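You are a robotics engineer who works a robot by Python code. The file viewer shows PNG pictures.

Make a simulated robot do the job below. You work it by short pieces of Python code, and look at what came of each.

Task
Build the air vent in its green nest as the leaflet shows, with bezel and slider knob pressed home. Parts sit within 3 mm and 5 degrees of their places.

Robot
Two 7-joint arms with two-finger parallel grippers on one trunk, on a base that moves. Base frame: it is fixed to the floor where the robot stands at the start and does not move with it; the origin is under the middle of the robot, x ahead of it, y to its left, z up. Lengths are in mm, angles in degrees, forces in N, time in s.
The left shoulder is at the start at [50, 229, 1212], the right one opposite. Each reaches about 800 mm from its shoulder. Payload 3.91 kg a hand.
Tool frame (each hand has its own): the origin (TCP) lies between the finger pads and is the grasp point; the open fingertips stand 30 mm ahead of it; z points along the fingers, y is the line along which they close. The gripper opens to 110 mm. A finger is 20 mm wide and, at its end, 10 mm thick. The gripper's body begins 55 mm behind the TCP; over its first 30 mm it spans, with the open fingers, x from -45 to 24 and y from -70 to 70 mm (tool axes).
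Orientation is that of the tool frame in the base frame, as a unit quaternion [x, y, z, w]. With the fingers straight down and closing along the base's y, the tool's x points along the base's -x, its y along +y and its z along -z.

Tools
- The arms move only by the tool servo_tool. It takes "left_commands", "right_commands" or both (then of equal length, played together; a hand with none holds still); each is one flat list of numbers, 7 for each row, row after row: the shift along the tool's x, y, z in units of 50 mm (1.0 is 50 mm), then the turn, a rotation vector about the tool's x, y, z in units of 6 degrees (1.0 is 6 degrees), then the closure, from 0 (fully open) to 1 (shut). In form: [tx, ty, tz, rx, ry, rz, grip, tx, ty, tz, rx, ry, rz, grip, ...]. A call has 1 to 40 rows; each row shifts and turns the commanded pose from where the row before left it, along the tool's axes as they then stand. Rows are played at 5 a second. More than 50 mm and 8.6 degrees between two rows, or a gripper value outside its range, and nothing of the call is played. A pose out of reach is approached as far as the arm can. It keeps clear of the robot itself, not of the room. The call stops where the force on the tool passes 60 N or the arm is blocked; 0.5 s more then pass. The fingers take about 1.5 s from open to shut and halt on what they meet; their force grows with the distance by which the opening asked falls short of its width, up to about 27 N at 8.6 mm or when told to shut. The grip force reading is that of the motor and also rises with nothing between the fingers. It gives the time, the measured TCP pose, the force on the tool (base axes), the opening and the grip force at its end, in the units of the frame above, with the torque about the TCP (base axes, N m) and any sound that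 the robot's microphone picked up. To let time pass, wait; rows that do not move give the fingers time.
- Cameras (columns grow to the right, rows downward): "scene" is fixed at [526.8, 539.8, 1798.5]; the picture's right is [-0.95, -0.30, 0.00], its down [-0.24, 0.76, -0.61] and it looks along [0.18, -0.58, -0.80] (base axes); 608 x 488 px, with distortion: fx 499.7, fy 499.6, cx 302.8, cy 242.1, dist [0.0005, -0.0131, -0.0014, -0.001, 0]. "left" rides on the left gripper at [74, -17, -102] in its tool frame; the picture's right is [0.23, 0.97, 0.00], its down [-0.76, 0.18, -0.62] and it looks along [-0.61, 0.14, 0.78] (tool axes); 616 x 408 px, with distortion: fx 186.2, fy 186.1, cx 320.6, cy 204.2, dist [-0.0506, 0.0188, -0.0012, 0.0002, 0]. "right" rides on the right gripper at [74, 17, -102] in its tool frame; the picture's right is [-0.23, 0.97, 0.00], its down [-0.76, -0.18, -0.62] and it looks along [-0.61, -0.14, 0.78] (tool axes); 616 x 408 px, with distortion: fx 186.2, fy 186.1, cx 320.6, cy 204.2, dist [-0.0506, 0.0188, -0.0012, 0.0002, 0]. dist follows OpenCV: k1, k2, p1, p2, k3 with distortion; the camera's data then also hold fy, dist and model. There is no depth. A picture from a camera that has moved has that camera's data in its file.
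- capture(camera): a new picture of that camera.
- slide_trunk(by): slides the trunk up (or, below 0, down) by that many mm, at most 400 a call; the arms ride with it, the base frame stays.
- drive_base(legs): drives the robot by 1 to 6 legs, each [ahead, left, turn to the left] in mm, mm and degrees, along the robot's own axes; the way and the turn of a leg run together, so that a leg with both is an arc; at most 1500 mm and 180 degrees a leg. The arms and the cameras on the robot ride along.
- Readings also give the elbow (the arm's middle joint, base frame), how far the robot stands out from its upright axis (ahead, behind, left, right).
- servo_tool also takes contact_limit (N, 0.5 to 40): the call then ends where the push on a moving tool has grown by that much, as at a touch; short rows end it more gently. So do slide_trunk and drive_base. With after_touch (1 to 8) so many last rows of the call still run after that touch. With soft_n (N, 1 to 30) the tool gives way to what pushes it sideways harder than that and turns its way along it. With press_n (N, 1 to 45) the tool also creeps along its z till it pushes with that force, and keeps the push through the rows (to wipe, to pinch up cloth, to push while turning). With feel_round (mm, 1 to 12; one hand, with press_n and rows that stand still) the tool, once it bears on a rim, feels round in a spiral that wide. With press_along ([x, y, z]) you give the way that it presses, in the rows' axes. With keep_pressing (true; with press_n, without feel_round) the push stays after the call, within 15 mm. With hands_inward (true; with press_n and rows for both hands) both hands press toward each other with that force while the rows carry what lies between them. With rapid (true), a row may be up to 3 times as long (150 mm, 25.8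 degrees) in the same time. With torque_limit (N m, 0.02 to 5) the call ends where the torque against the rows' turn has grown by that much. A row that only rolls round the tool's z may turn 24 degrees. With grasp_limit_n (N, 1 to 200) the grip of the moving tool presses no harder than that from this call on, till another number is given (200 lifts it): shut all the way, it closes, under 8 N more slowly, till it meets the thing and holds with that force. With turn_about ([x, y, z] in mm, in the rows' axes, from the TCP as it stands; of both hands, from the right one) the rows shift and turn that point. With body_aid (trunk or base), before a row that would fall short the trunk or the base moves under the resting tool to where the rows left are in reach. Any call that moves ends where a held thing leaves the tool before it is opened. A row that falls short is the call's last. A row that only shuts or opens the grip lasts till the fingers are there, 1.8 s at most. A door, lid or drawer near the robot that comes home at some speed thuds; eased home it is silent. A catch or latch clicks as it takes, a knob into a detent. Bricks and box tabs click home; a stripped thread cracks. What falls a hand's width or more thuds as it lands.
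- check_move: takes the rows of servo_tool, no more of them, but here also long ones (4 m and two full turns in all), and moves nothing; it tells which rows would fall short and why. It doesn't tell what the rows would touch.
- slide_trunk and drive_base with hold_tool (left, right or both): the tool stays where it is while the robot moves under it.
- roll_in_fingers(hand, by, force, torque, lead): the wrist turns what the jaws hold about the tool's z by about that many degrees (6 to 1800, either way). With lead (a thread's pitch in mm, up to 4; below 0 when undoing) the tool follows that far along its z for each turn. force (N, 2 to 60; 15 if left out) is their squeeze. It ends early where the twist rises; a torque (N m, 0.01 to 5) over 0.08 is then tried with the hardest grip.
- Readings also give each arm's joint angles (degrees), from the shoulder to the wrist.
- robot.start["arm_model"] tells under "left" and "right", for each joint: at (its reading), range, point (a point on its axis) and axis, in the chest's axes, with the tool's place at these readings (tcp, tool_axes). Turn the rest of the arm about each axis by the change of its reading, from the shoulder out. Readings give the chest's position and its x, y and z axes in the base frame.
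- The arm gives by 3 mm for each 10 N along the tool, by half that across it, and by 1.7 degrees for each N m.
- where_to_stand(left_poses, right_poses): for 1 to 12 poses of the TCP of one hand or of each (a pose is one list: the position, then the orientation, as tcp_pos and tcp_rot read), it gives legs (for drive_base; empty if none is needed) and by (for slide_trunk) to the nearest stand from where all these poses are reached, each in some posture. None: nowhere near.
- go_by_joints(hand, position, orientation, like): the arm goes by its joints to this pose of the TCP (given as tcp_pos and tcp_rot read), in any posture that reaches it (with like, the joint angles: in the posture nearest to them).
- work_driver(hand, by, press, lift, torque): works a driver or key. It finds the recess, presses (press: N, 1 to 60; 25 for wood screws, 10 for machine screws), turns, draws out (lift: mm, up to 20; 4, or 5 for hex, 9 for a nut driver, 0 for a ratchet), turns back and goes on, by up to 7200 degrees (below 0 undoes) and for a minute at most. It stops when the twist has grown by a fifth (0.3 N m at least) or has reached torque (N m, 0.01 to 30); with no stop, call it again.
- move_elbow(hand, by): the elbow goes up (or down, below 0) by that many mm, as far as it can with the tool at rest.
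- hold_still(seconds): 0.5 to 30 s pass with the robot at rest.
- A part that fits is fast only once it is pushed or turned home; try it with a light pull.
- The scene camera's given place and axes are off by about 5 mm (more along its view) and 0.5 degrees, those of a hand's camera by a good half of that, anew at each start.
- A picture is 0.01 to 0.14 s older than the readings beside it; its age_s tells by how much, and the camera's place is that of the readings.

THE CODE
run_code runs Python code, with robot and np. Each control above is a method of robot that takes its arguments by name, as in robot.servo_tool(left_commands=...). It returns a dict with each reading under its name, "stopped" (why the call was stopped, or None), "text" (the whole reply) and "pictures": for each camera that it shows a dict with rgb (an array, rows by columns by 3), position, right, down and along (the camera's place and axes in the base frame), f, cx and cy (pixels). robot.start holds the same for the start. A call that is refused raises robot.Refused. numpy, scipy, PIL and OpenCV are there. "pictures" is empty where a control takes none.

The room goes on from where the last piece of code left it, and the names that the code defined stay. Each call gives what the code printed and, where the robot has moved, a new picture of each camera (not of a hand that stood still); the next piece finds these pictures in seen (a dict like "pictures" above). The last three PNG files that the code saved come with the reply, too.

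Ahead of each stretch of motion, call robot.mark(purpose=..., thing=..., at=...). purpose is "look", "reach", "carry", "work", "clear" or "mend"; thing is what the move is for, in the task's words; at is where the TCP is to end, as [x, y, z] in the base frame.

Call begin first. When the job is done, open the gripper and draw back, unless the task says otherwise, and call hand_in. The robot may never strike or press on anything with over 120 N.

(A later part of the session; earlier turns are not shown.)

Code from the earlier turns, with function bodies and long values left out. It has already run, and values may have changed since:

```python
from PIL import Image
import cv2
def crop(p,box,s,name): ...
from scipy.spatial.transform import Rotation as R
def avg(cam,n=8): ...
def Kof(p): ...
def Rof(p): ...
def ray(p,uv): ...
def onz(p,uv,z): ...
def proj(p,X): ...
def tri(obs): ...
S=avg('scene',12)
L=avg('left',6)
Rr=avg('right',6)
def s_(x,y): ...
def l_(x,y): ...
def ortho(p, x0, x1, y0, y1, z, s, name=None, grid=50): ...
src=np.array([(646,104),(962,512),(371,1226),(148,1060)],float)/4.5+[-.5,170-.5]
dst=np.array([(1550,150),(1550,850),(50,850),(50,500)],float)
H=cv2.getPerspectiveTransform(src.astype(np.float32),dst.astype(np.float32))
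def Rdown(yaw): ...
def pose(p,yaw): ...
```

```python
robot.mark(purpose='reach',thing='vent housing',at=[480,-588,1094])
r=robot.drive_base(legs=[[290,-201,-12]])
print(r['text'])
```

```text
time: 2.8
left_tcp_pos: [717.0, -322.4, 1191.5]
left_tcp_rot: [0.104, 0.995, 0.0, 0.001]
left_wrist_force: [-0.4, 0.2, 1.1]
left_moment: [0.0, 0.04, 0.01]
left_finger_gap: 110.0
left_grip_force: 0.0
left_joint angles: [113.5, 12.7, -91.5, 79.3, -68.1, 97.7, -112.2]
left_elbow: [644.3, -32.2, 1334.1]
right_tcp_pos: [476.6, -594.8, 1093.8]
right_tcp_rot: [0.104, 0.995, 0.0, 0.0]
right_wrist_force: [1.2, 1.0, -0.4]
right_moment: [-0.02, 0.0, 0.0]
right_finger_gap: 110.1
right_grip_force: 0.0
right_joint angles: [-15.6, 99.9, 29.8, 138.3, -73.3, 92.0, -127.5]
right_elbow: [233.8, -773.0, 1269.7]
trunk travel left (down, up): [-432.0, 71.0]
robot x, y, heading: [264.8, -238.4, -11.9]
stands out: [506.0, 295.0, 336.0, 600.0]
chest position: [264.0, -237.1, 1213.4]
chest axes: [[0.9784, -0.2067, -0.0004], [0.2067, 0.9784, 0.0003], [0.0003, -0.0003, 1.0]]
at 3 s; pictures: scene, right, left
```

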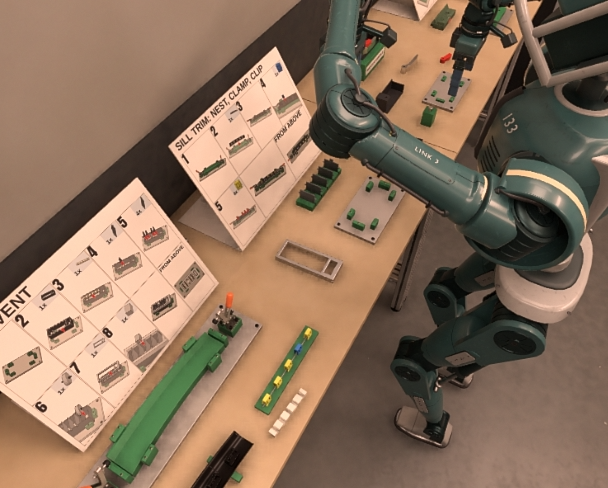

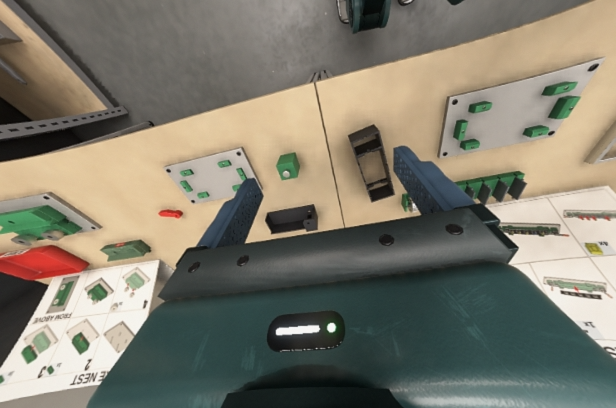

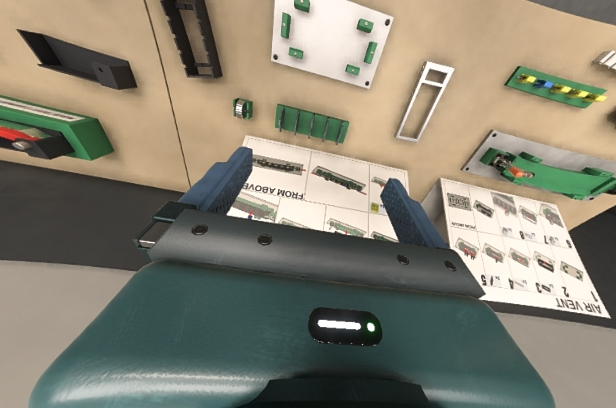

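```python
last=r
L1=avg('left',6);R1=avg('right',6);S1=avg('scene',6)
crop(L1,(150,0,470,160),5,'a.png')
crop(R1,(260,100,460,240),7,'b.png')
crop(R1,(416,40,616,230),7,'c.png')
```

```text
at 3 s; pictures: a.png, b.png, c.png
```

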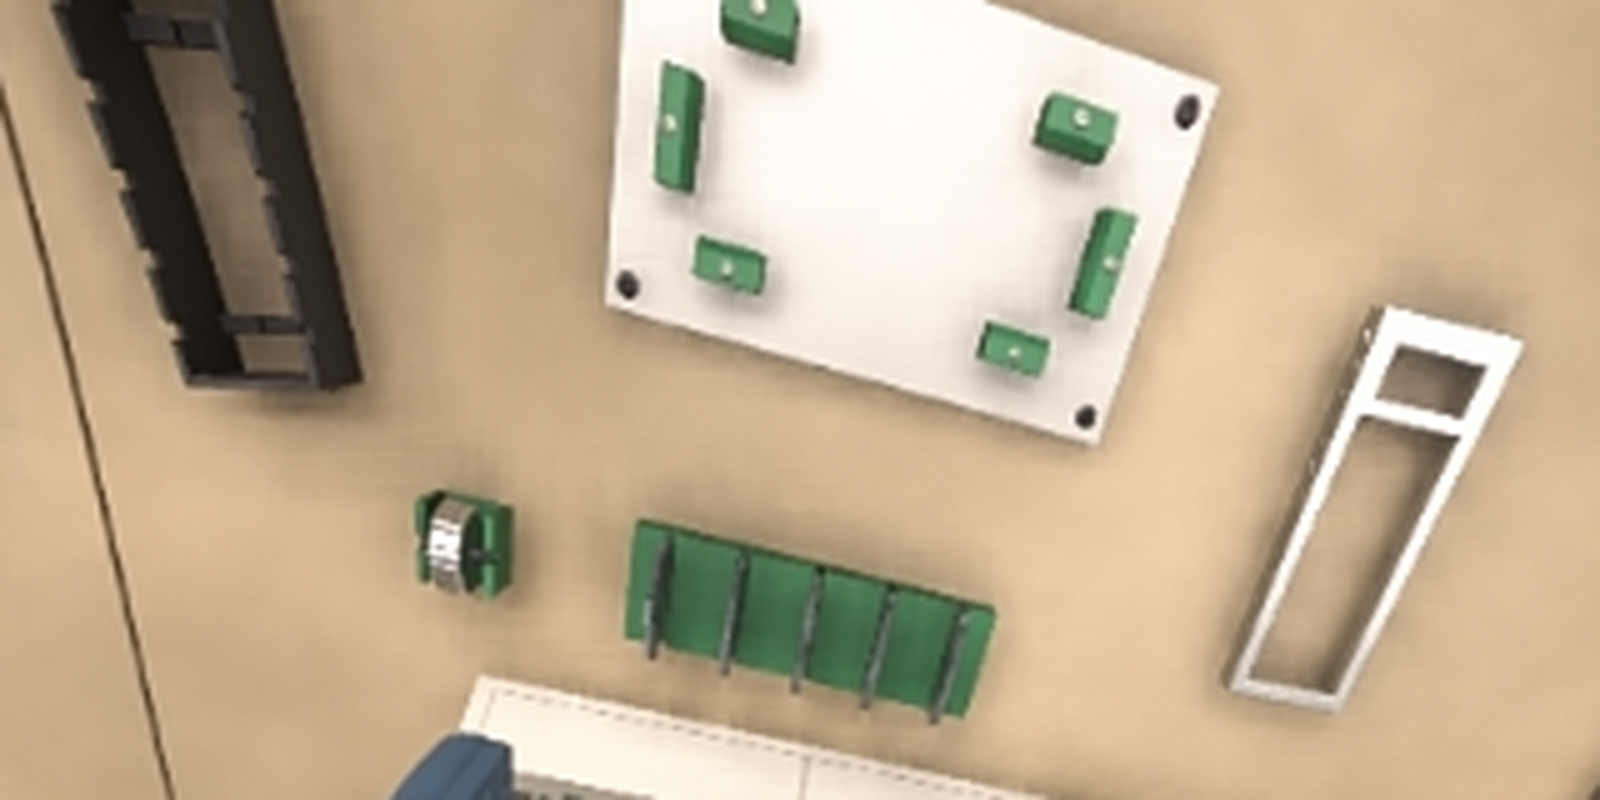

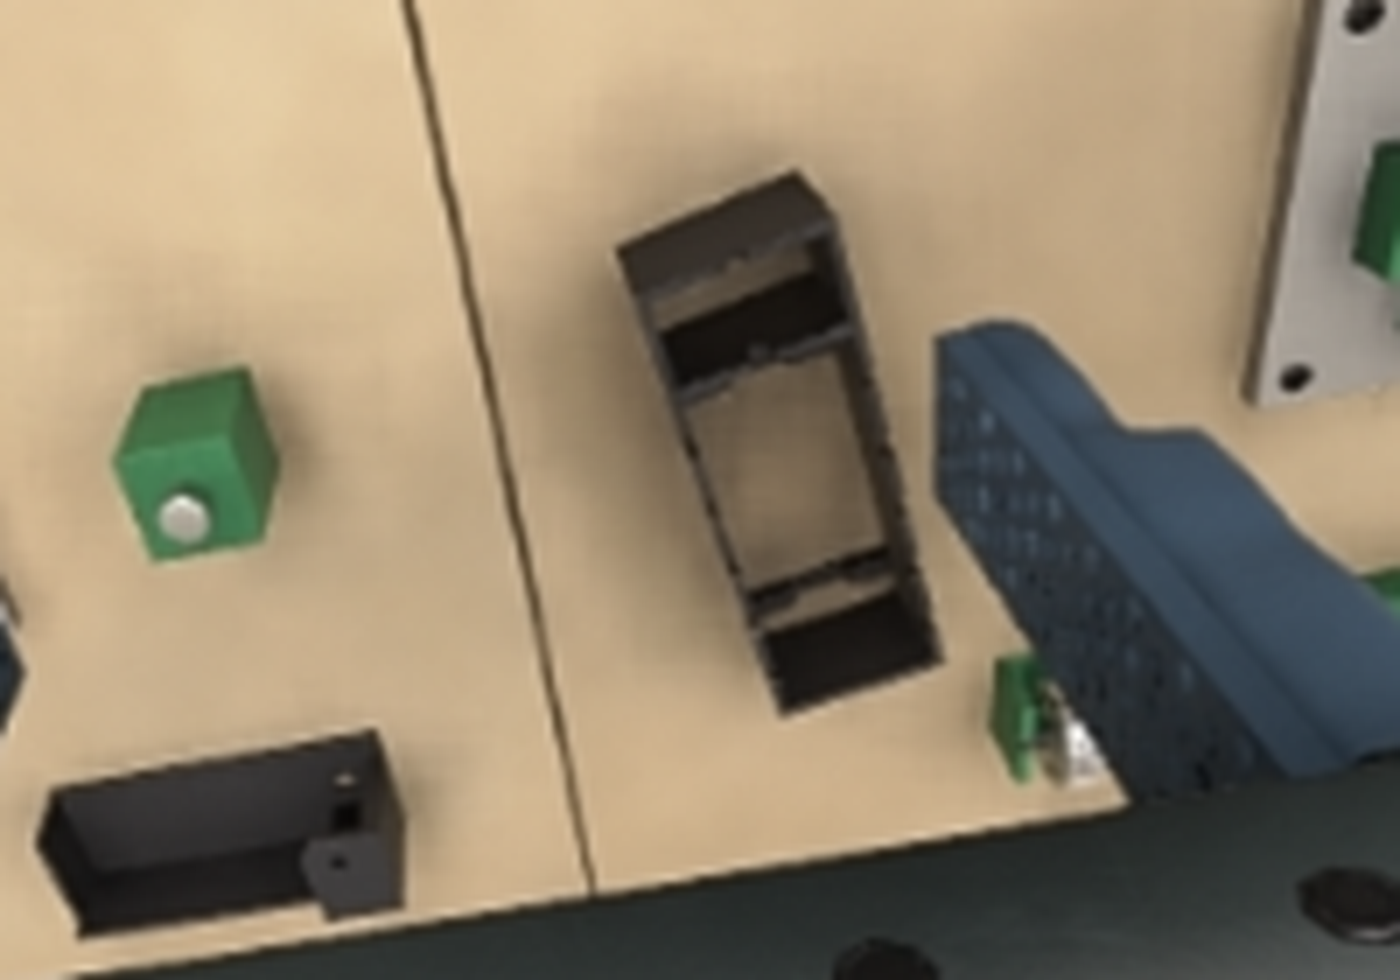

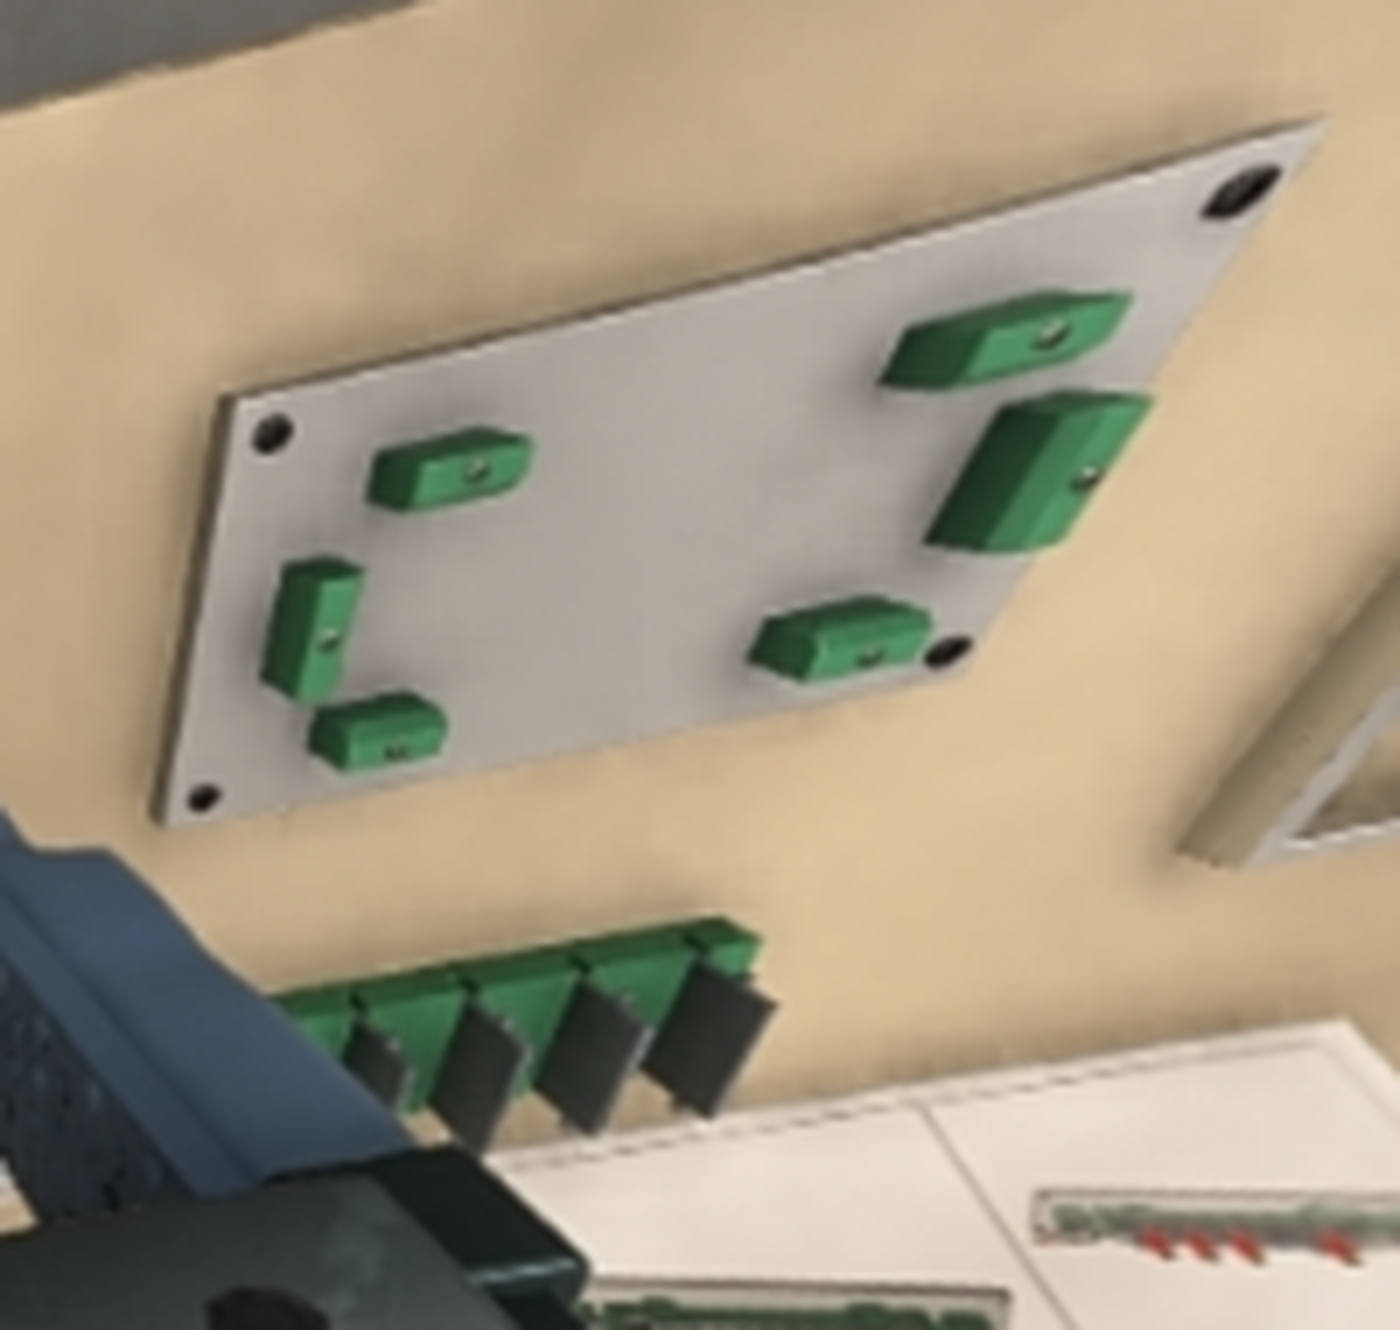

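```python
crop(L1,(436,0,616,220),6,'a.png')
crop(L,(310,160,500,270),8,'b.png')
crop(Rr,(490,190,616,330),9,'c.png')
```

```text
at 3 s; pictures: a.png, b.png, c.png
```

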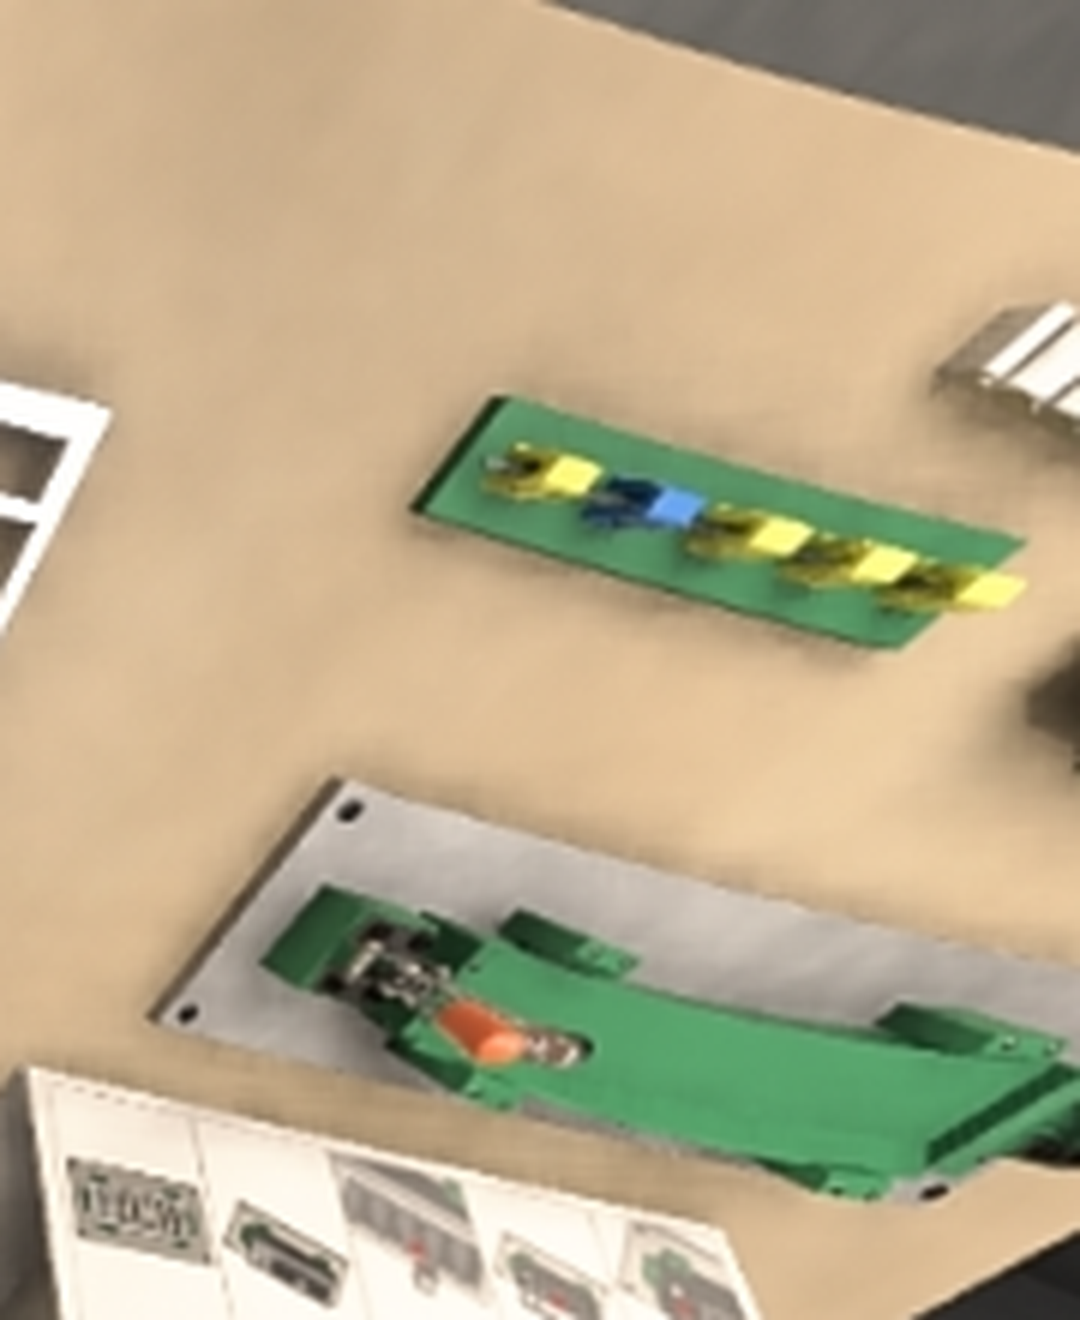

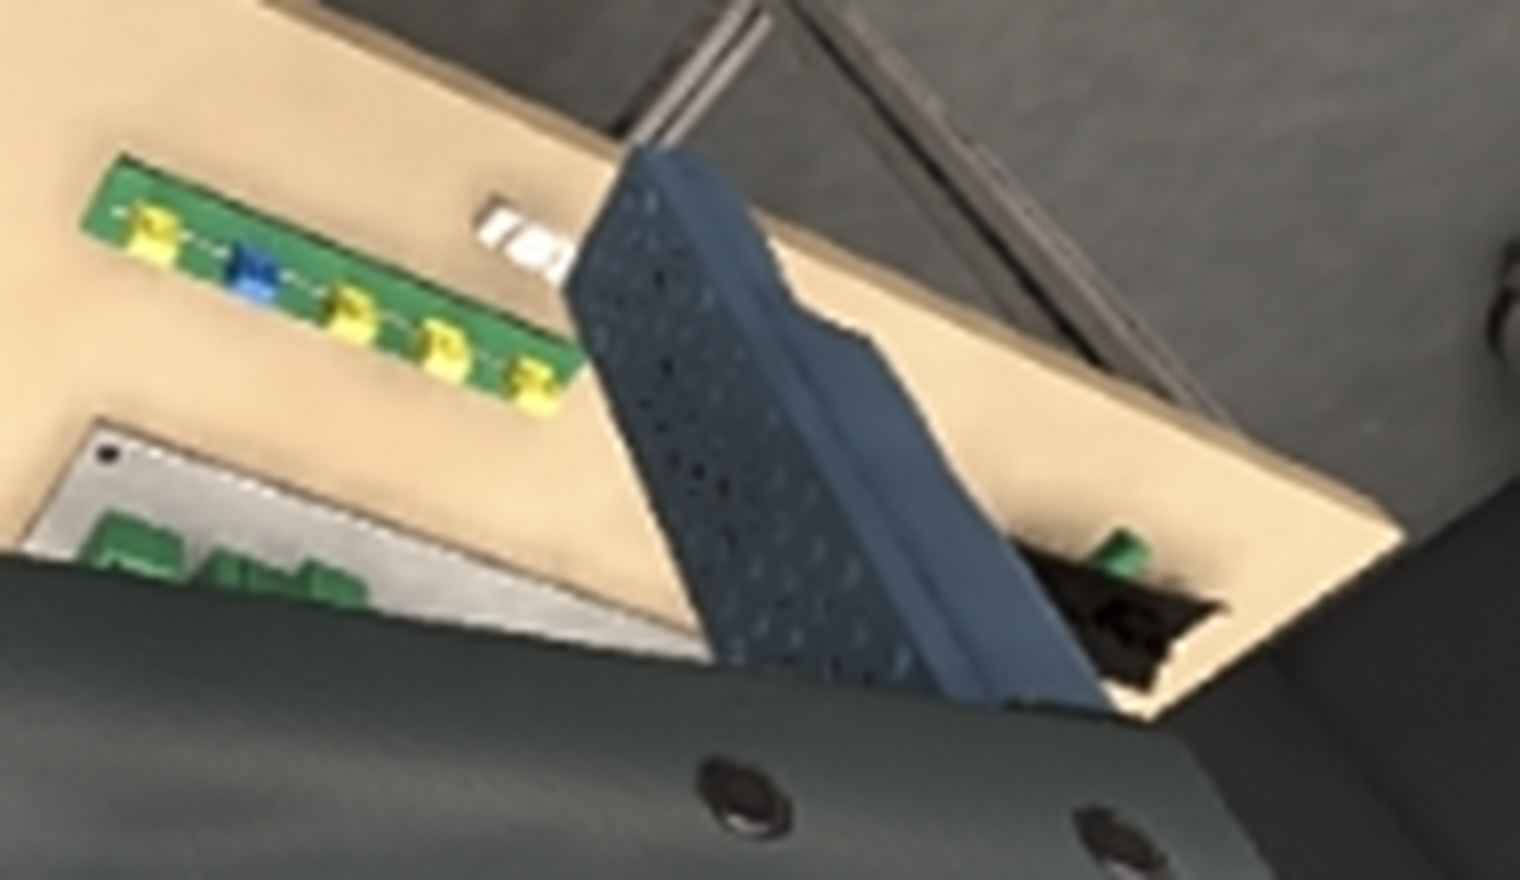

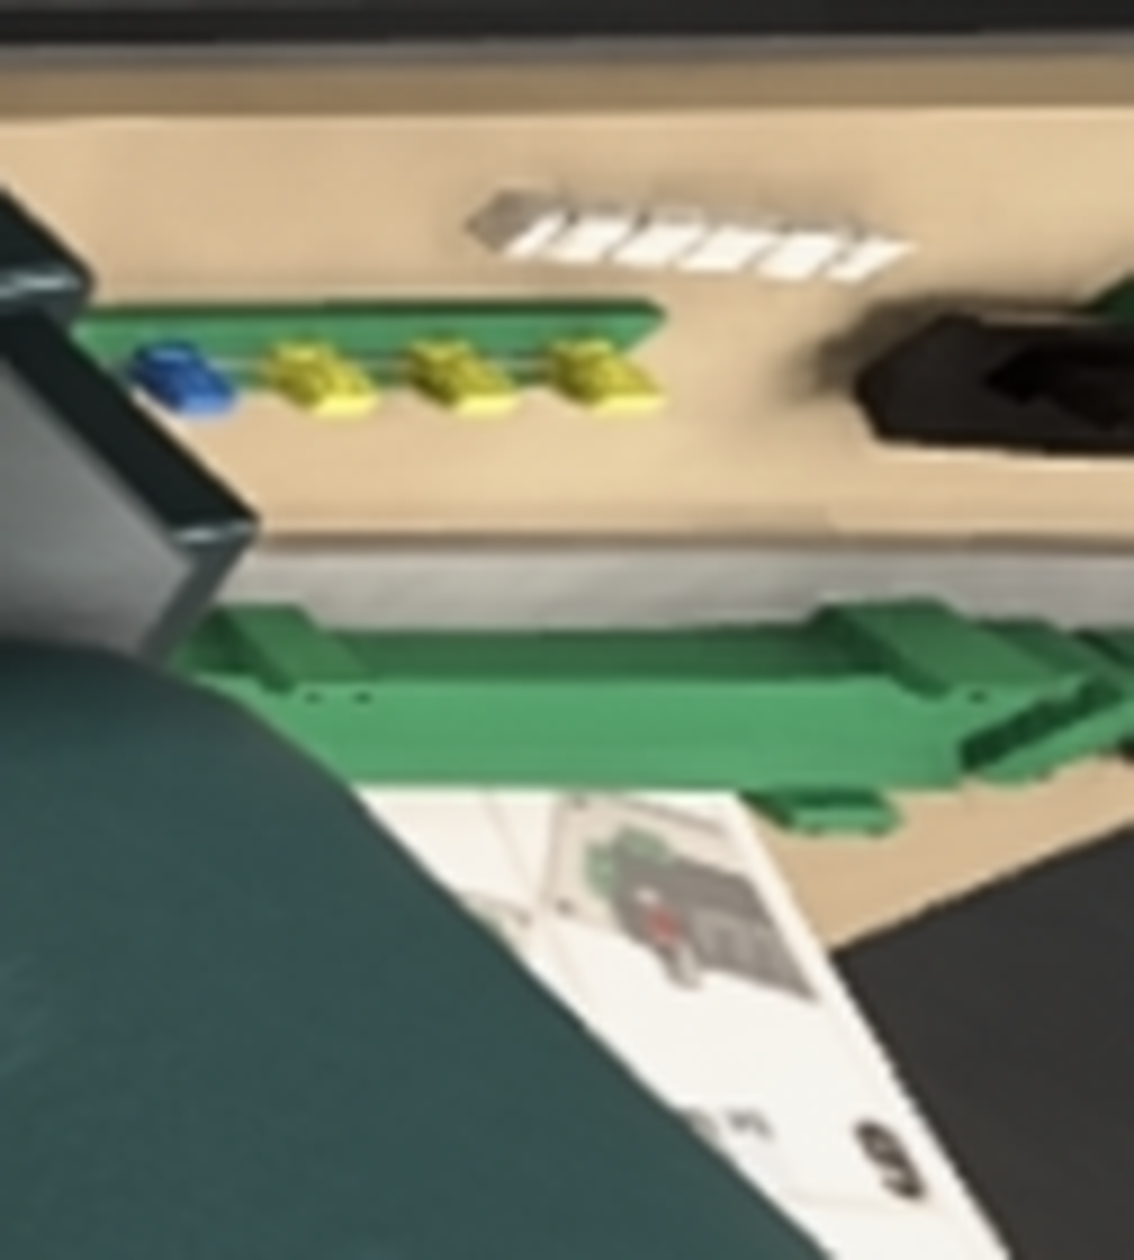

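```python
crop(R1,(0,120,270,300),5.5,'a.png')
crop(L1,(0,0,220,190),6,'b.png')
crop(S,(400,0,540,70),10,'c.png')
```

```text
at 3 s; pictures: a.png, b.png, c.png
```

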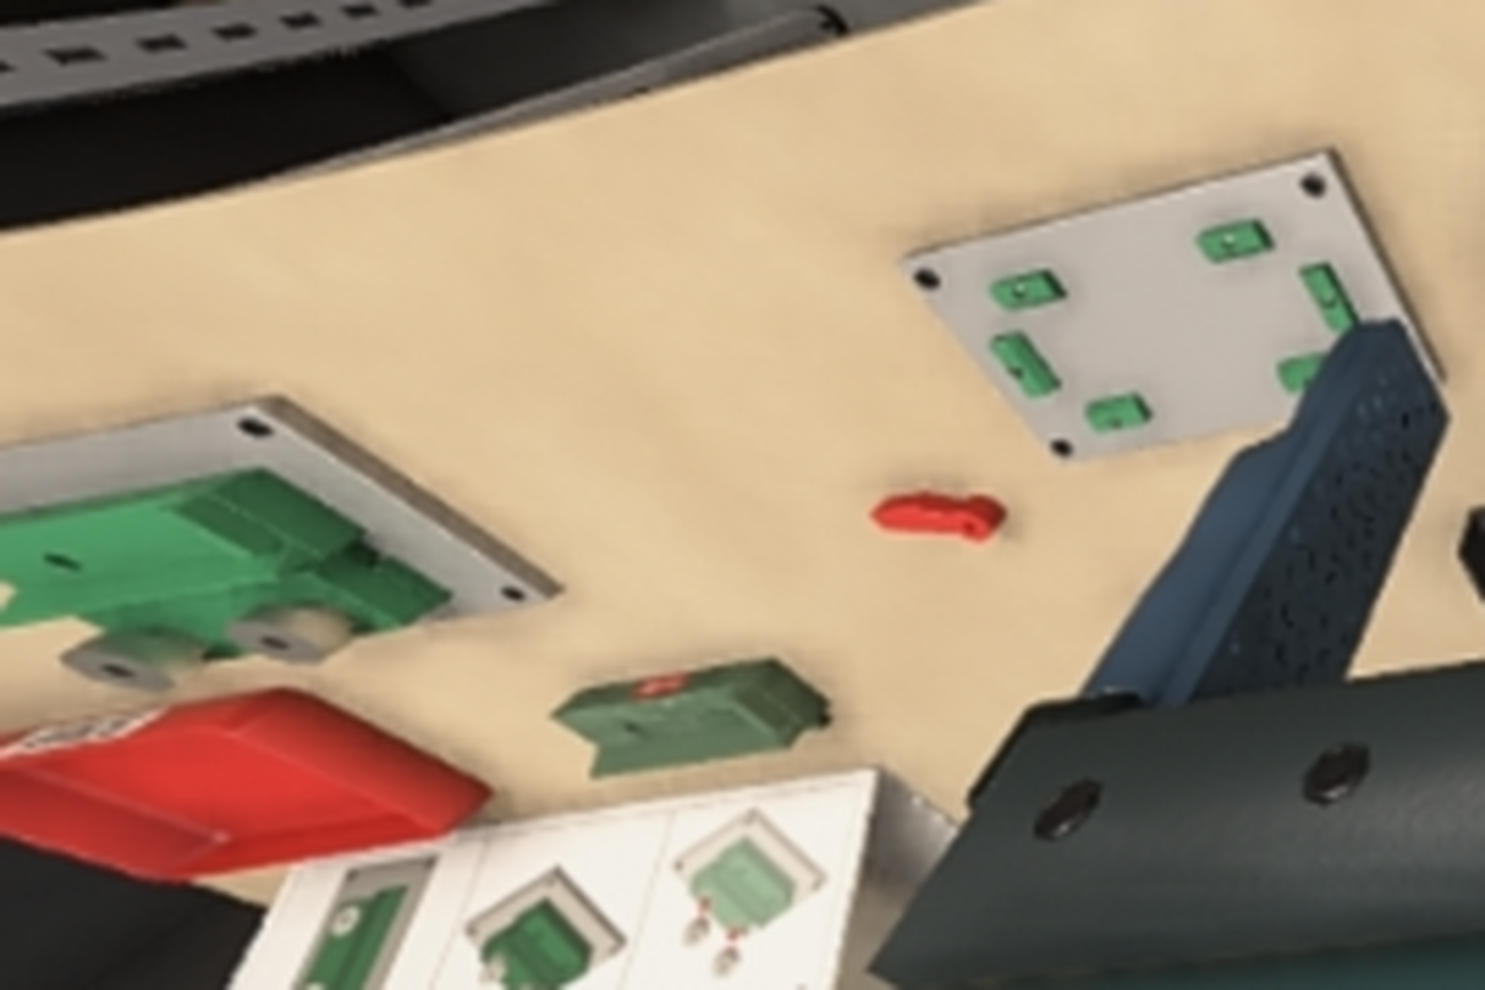

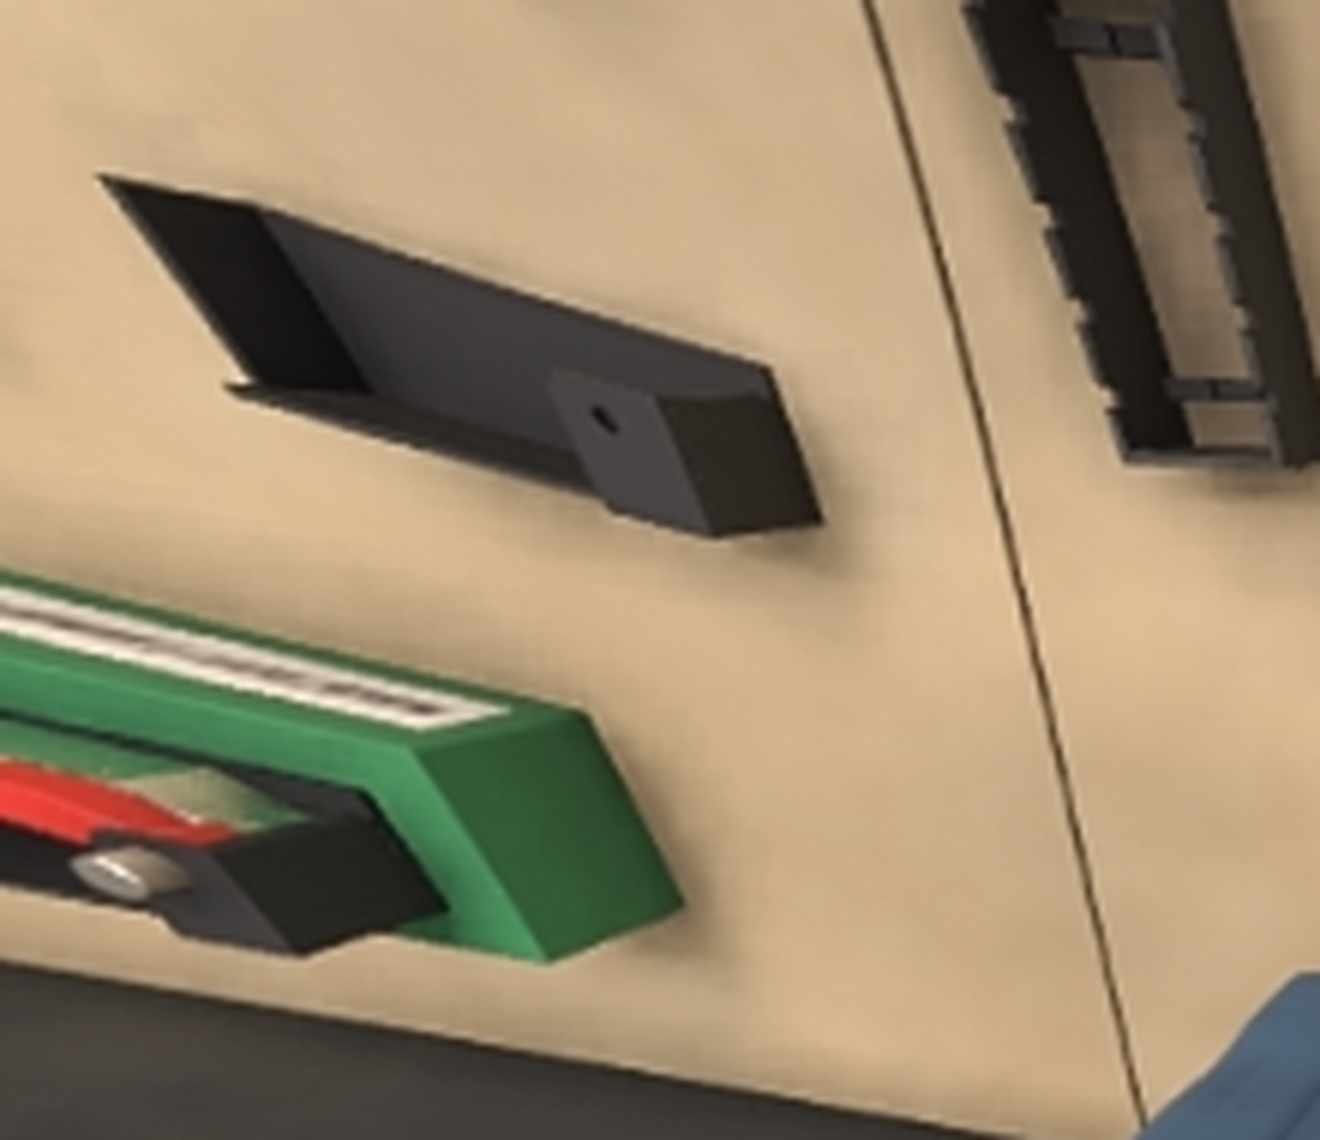

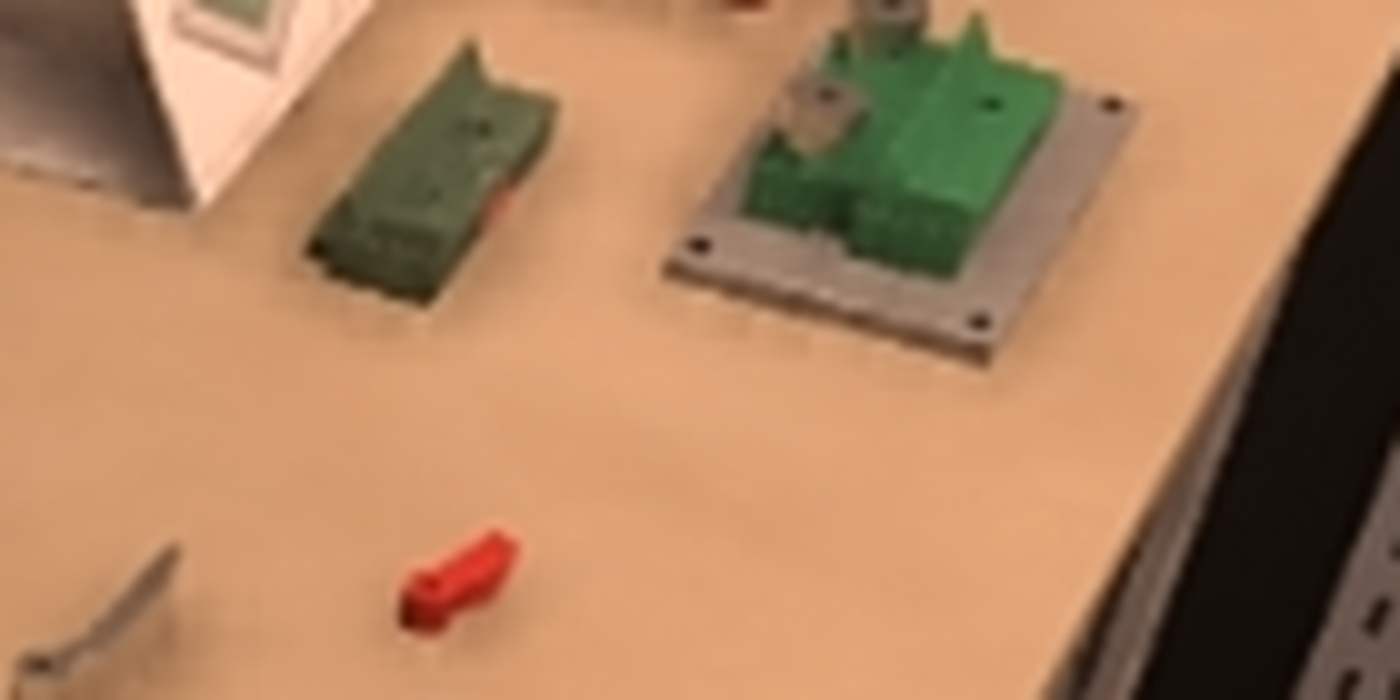

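```python
a=[ortho(p,350,1300,-800,900,852,0.8,None,100) for p in (S1,L,L1,Rr,R1,S)]
Image.fromarray(np.vstack(a[:2])).save('a.png')
Image.fromarray(np.vstack(a[2:4])).save('b.png')
Image.fromarray(a[4]).save('c.png')
```

```text
at 3 s; pictures: a.png, b.png, c.png
```

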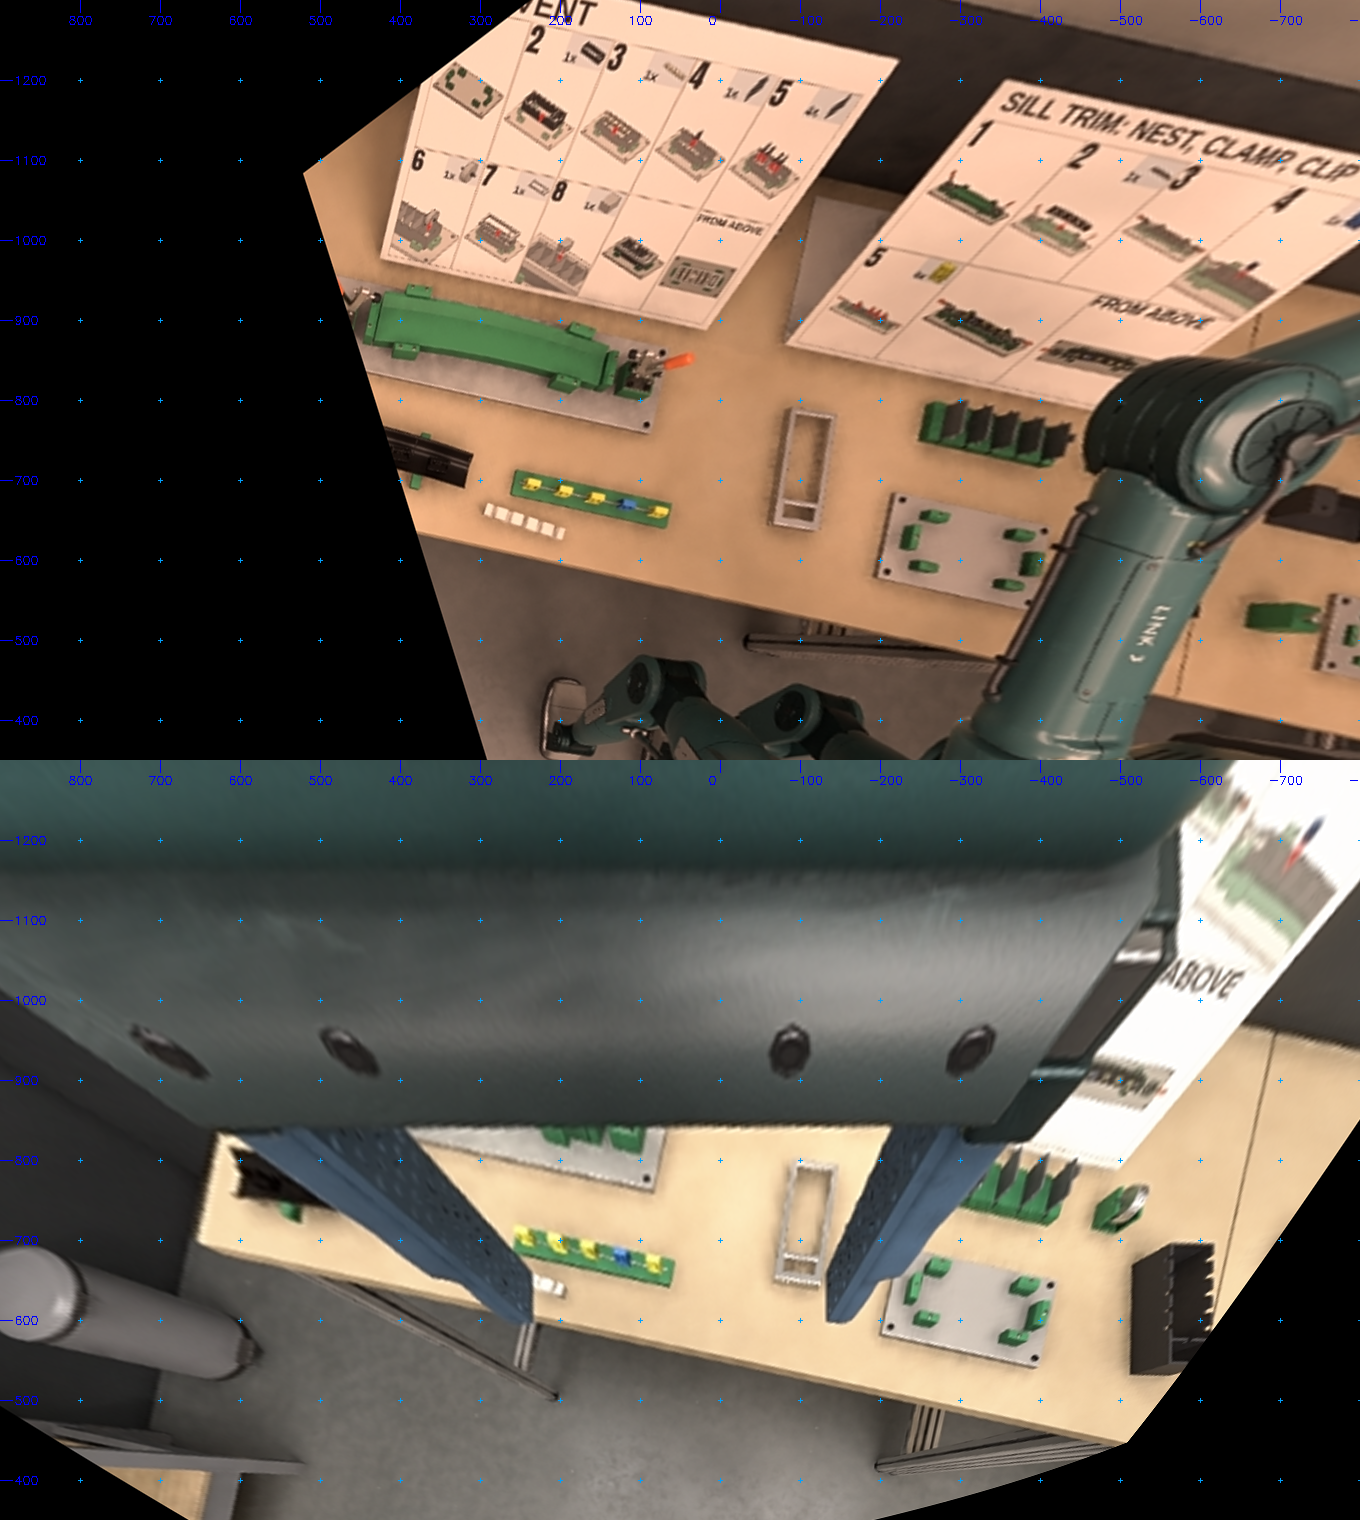

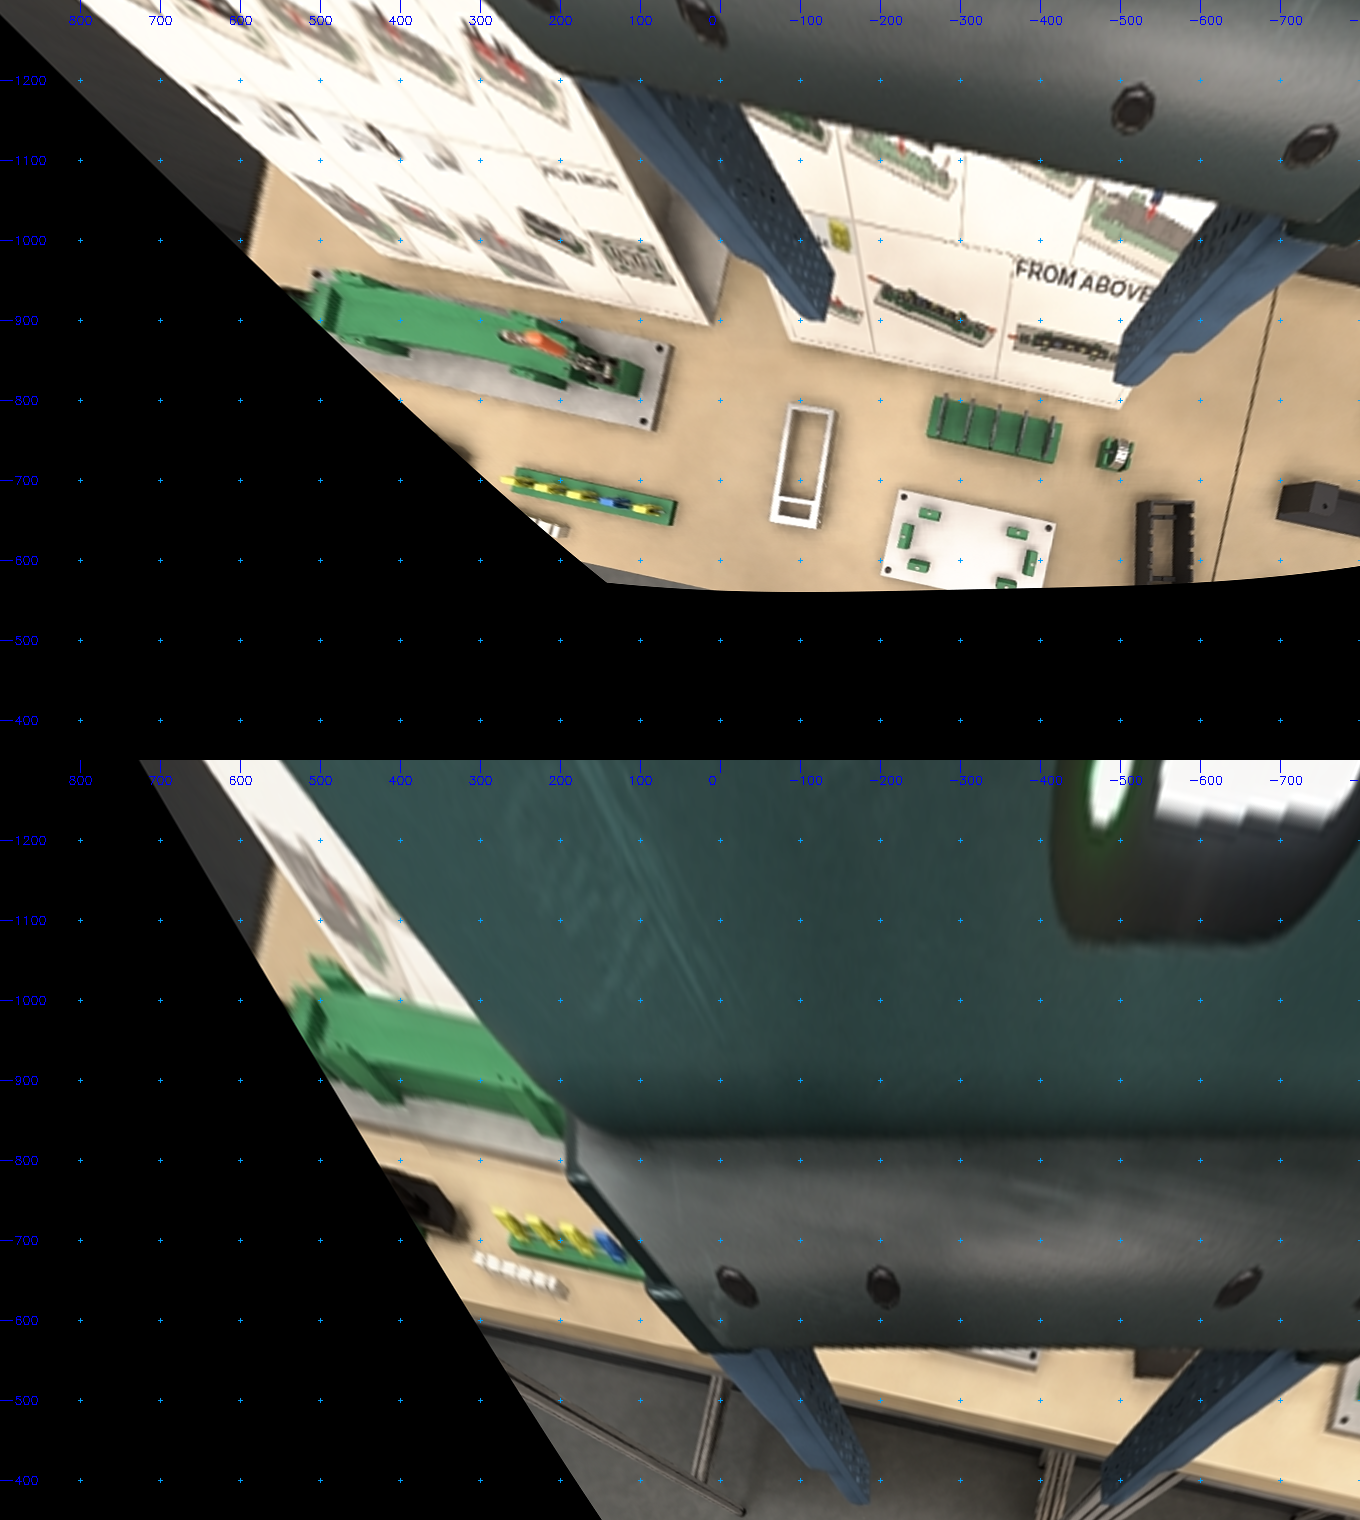

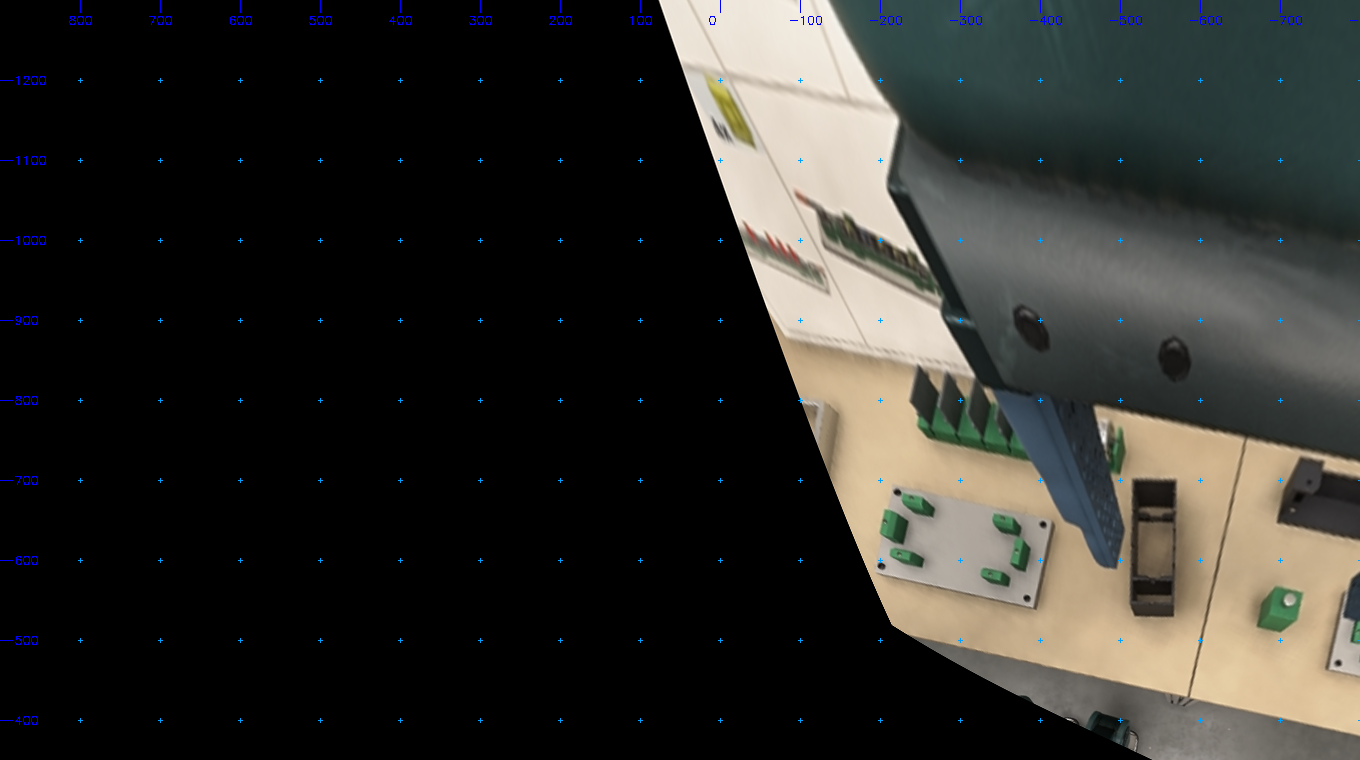

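```python
print(last['right_tcp_rot'],last['right_tcp_pos'])
from scipy.spatial.transform import Slerp
from scipy.interpolate import PchipInterpolator
def meas(h,r=None):
    r=r or last
    return np.array(r[h+'_tcp_pos'],float),R.from_quat(r[h+'_tcp_rot'])
def yawof(Rt):
    e=(Rt*R.from_quat([0,1,0,0]).inv()).as_euler('ZYX',degrees=True); return e
GR={'left':0.,'right':0.}
def g_of(gap): return float(np.clip(1-gap/110.,0,1))
def poses2rows(p0,R0,ps,Rs,gs):
    rows=[]
    for p,Rn,g in zip(ps,Rs,gs):
        rows+=list(R0.inv().apply(p-p0)/50)+list((R0.inv()*Rn).as_rotvec(degrees=True)/6)+[float(g)]
        p0,R0=p,Rn
    return [float(x) for x in rows]
def ease(n,a=0.25):
    t=(np.arange(n)+.5)/n; v=np.minimum(1,np.minimum(t,1-t)/a+0.15); s=np.cumsum(v); return s/s[-1]
def blend(pts,rad=40):
    pts=[np.array(p,float) for p in pts]; out=[pts[0]]
    for a,b,c in zip(pts,pts[1:],pts[2:]):
        la,lc=np.linalg.norm(a-b),np.linalg.norm(c-b)
        A=b+(a-b)/la*min(rad,la*.5); C=b+(c-b)/lc*min(rad,lc*.5)
        for t in np.linspace(0,1,12): out.append((1-t)**2*A+2*t*(1-t)*b+t*t*C)
    out.append(pts[-1]); out=np.array(out)
    s=np.r_[0,np.cumsum(np.linalg.norm(np.diff(out,axis=0),axis=1))]
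    return out,s
def plan(h,pts,Rend,n,gap=None,rad=40,rot=(0,1),grip=(0,.7),start=None,turn=None):
    p0,R0=start or meas(h)
    if np.isscalar(Rend): Rend=Rdown(Rend)
    out,s=blend([p0]+list(pts),rad); e=ease(n)
    ps=np.stack([np.interp(e*s[-1],s,out[:,k]) for k in range(3)],1)
    rv=(Rend*R0.inv()).as_rotvec()
    if turn and np.sign(rv[2])!=turn: a=np.linalg.norm(rv); rv=rv/a*(a-2*np.pi)
    fr=np.clip((e-rot[0])/(rot[1]-rot[0]),0,1)
    Rs=[R.from_rotvec(rv*f)*R0 for f in fr]
    g1=GR[h] if gap is None else g_of(gap)
    fg=np.clip((e-grip[0])/(grip[1]-grip[0]),0,1)
    rows=poses2rows(p0,R0,ps,Rs,GR[h]+(g1-GR[h])*fg)
    A=np.array(rows).reshape(-1,7)
    ms,mr=np.linalg.norm(A[:,:3],axis=1).max()*50,np.linalg.norm(A[:,3:6],axis=1).max()*6
    assert ms<50 and mr<8.6,(ms,mr)
    return rows
def rep(r,hands):
    print('t',r['time'],'stopped:',r['stopped'],'chest',r['chest position'])
    for h in hands:
        p,Rt=meas(h,r)
        print(h,p,'ypr',np.round(yawof(Rt),2).tolist(),'F',r[h+'_wrist_force'],'M',list(r[h+'_moment']),'gap',r[h+'_finger_gap'],'gf',r[h+'_grip_force'],'q',r[h+'_joint angles'])
    known=('time','left_','right_','trunk','robot x','stands','chest')
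    for ln in r['text'].split('\n'):
        if not ln.startswith(known) or 'mean' in ln: print('  >',ln)
def run(left=None,right=None,**kw):
    global last
    a={}
    if left: a['left_commands']=left
    if right: a['right_commands']=right
    r=robot.servo_tool(**a,**kw); last=r
    if left: GR['left']=left[-1]
    if right: GR['right']=right[-1]
    rep(r,[h for h,v in (('left',left),('right',right)) if v]); return r
V={}
def snap(name,h,n=6):
    p=avg(h,n); p['hand']=h
    if h!='scene': p['tcp'],p['Rt']=meas(h); p['gap']=last[h+'_finger_gap']
    V[name]=p; return p
for nm,p,h,rr in (('L0',L,'left',robot.start),('R0',Rr,'right',robot.start),('L1',L1,'left',last),('R1',R1,'right',last)):
    p['hand']=h; p['tcp'],p['Rt']=meas(h,rr); V[nm]=p
    print(nm,p['Rt'].inv().apply(p['position']-p['tcp']).round(2).tolist(),(p['Rt'].inv()*R.from_matrix(Rof(p))).as_rotvec(degrees=True).round(2).tolist())
rl=plan('left',[(680,-50,1120),(645,240,990)],78,24,gap=40)
rr=plan('right',[(600,-540,990)],-180,24,gap=80,turn=-1)
print(robot.check_move(left_commands=rl,right_commands=rr)['text'])
```

```text
[0.104, 0.995, 0.0, 0.0] [476.6, -594.8, 1093.8]
L0 [74.44, -17.76, -102.26] [-32.65, -25.76, 73.86]
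R0 [74.23, 15.35, -102.4] [-27.37, -34.5, 98.71]
L1 [72.35, -16.95, -103.85] [-32.45, -25.69, 73.78]
R1 [74.47, 16.25, -103.2] [-27.42, -34.56, 98.85]
every row is in reach
at 3 s; pictures: scene
```

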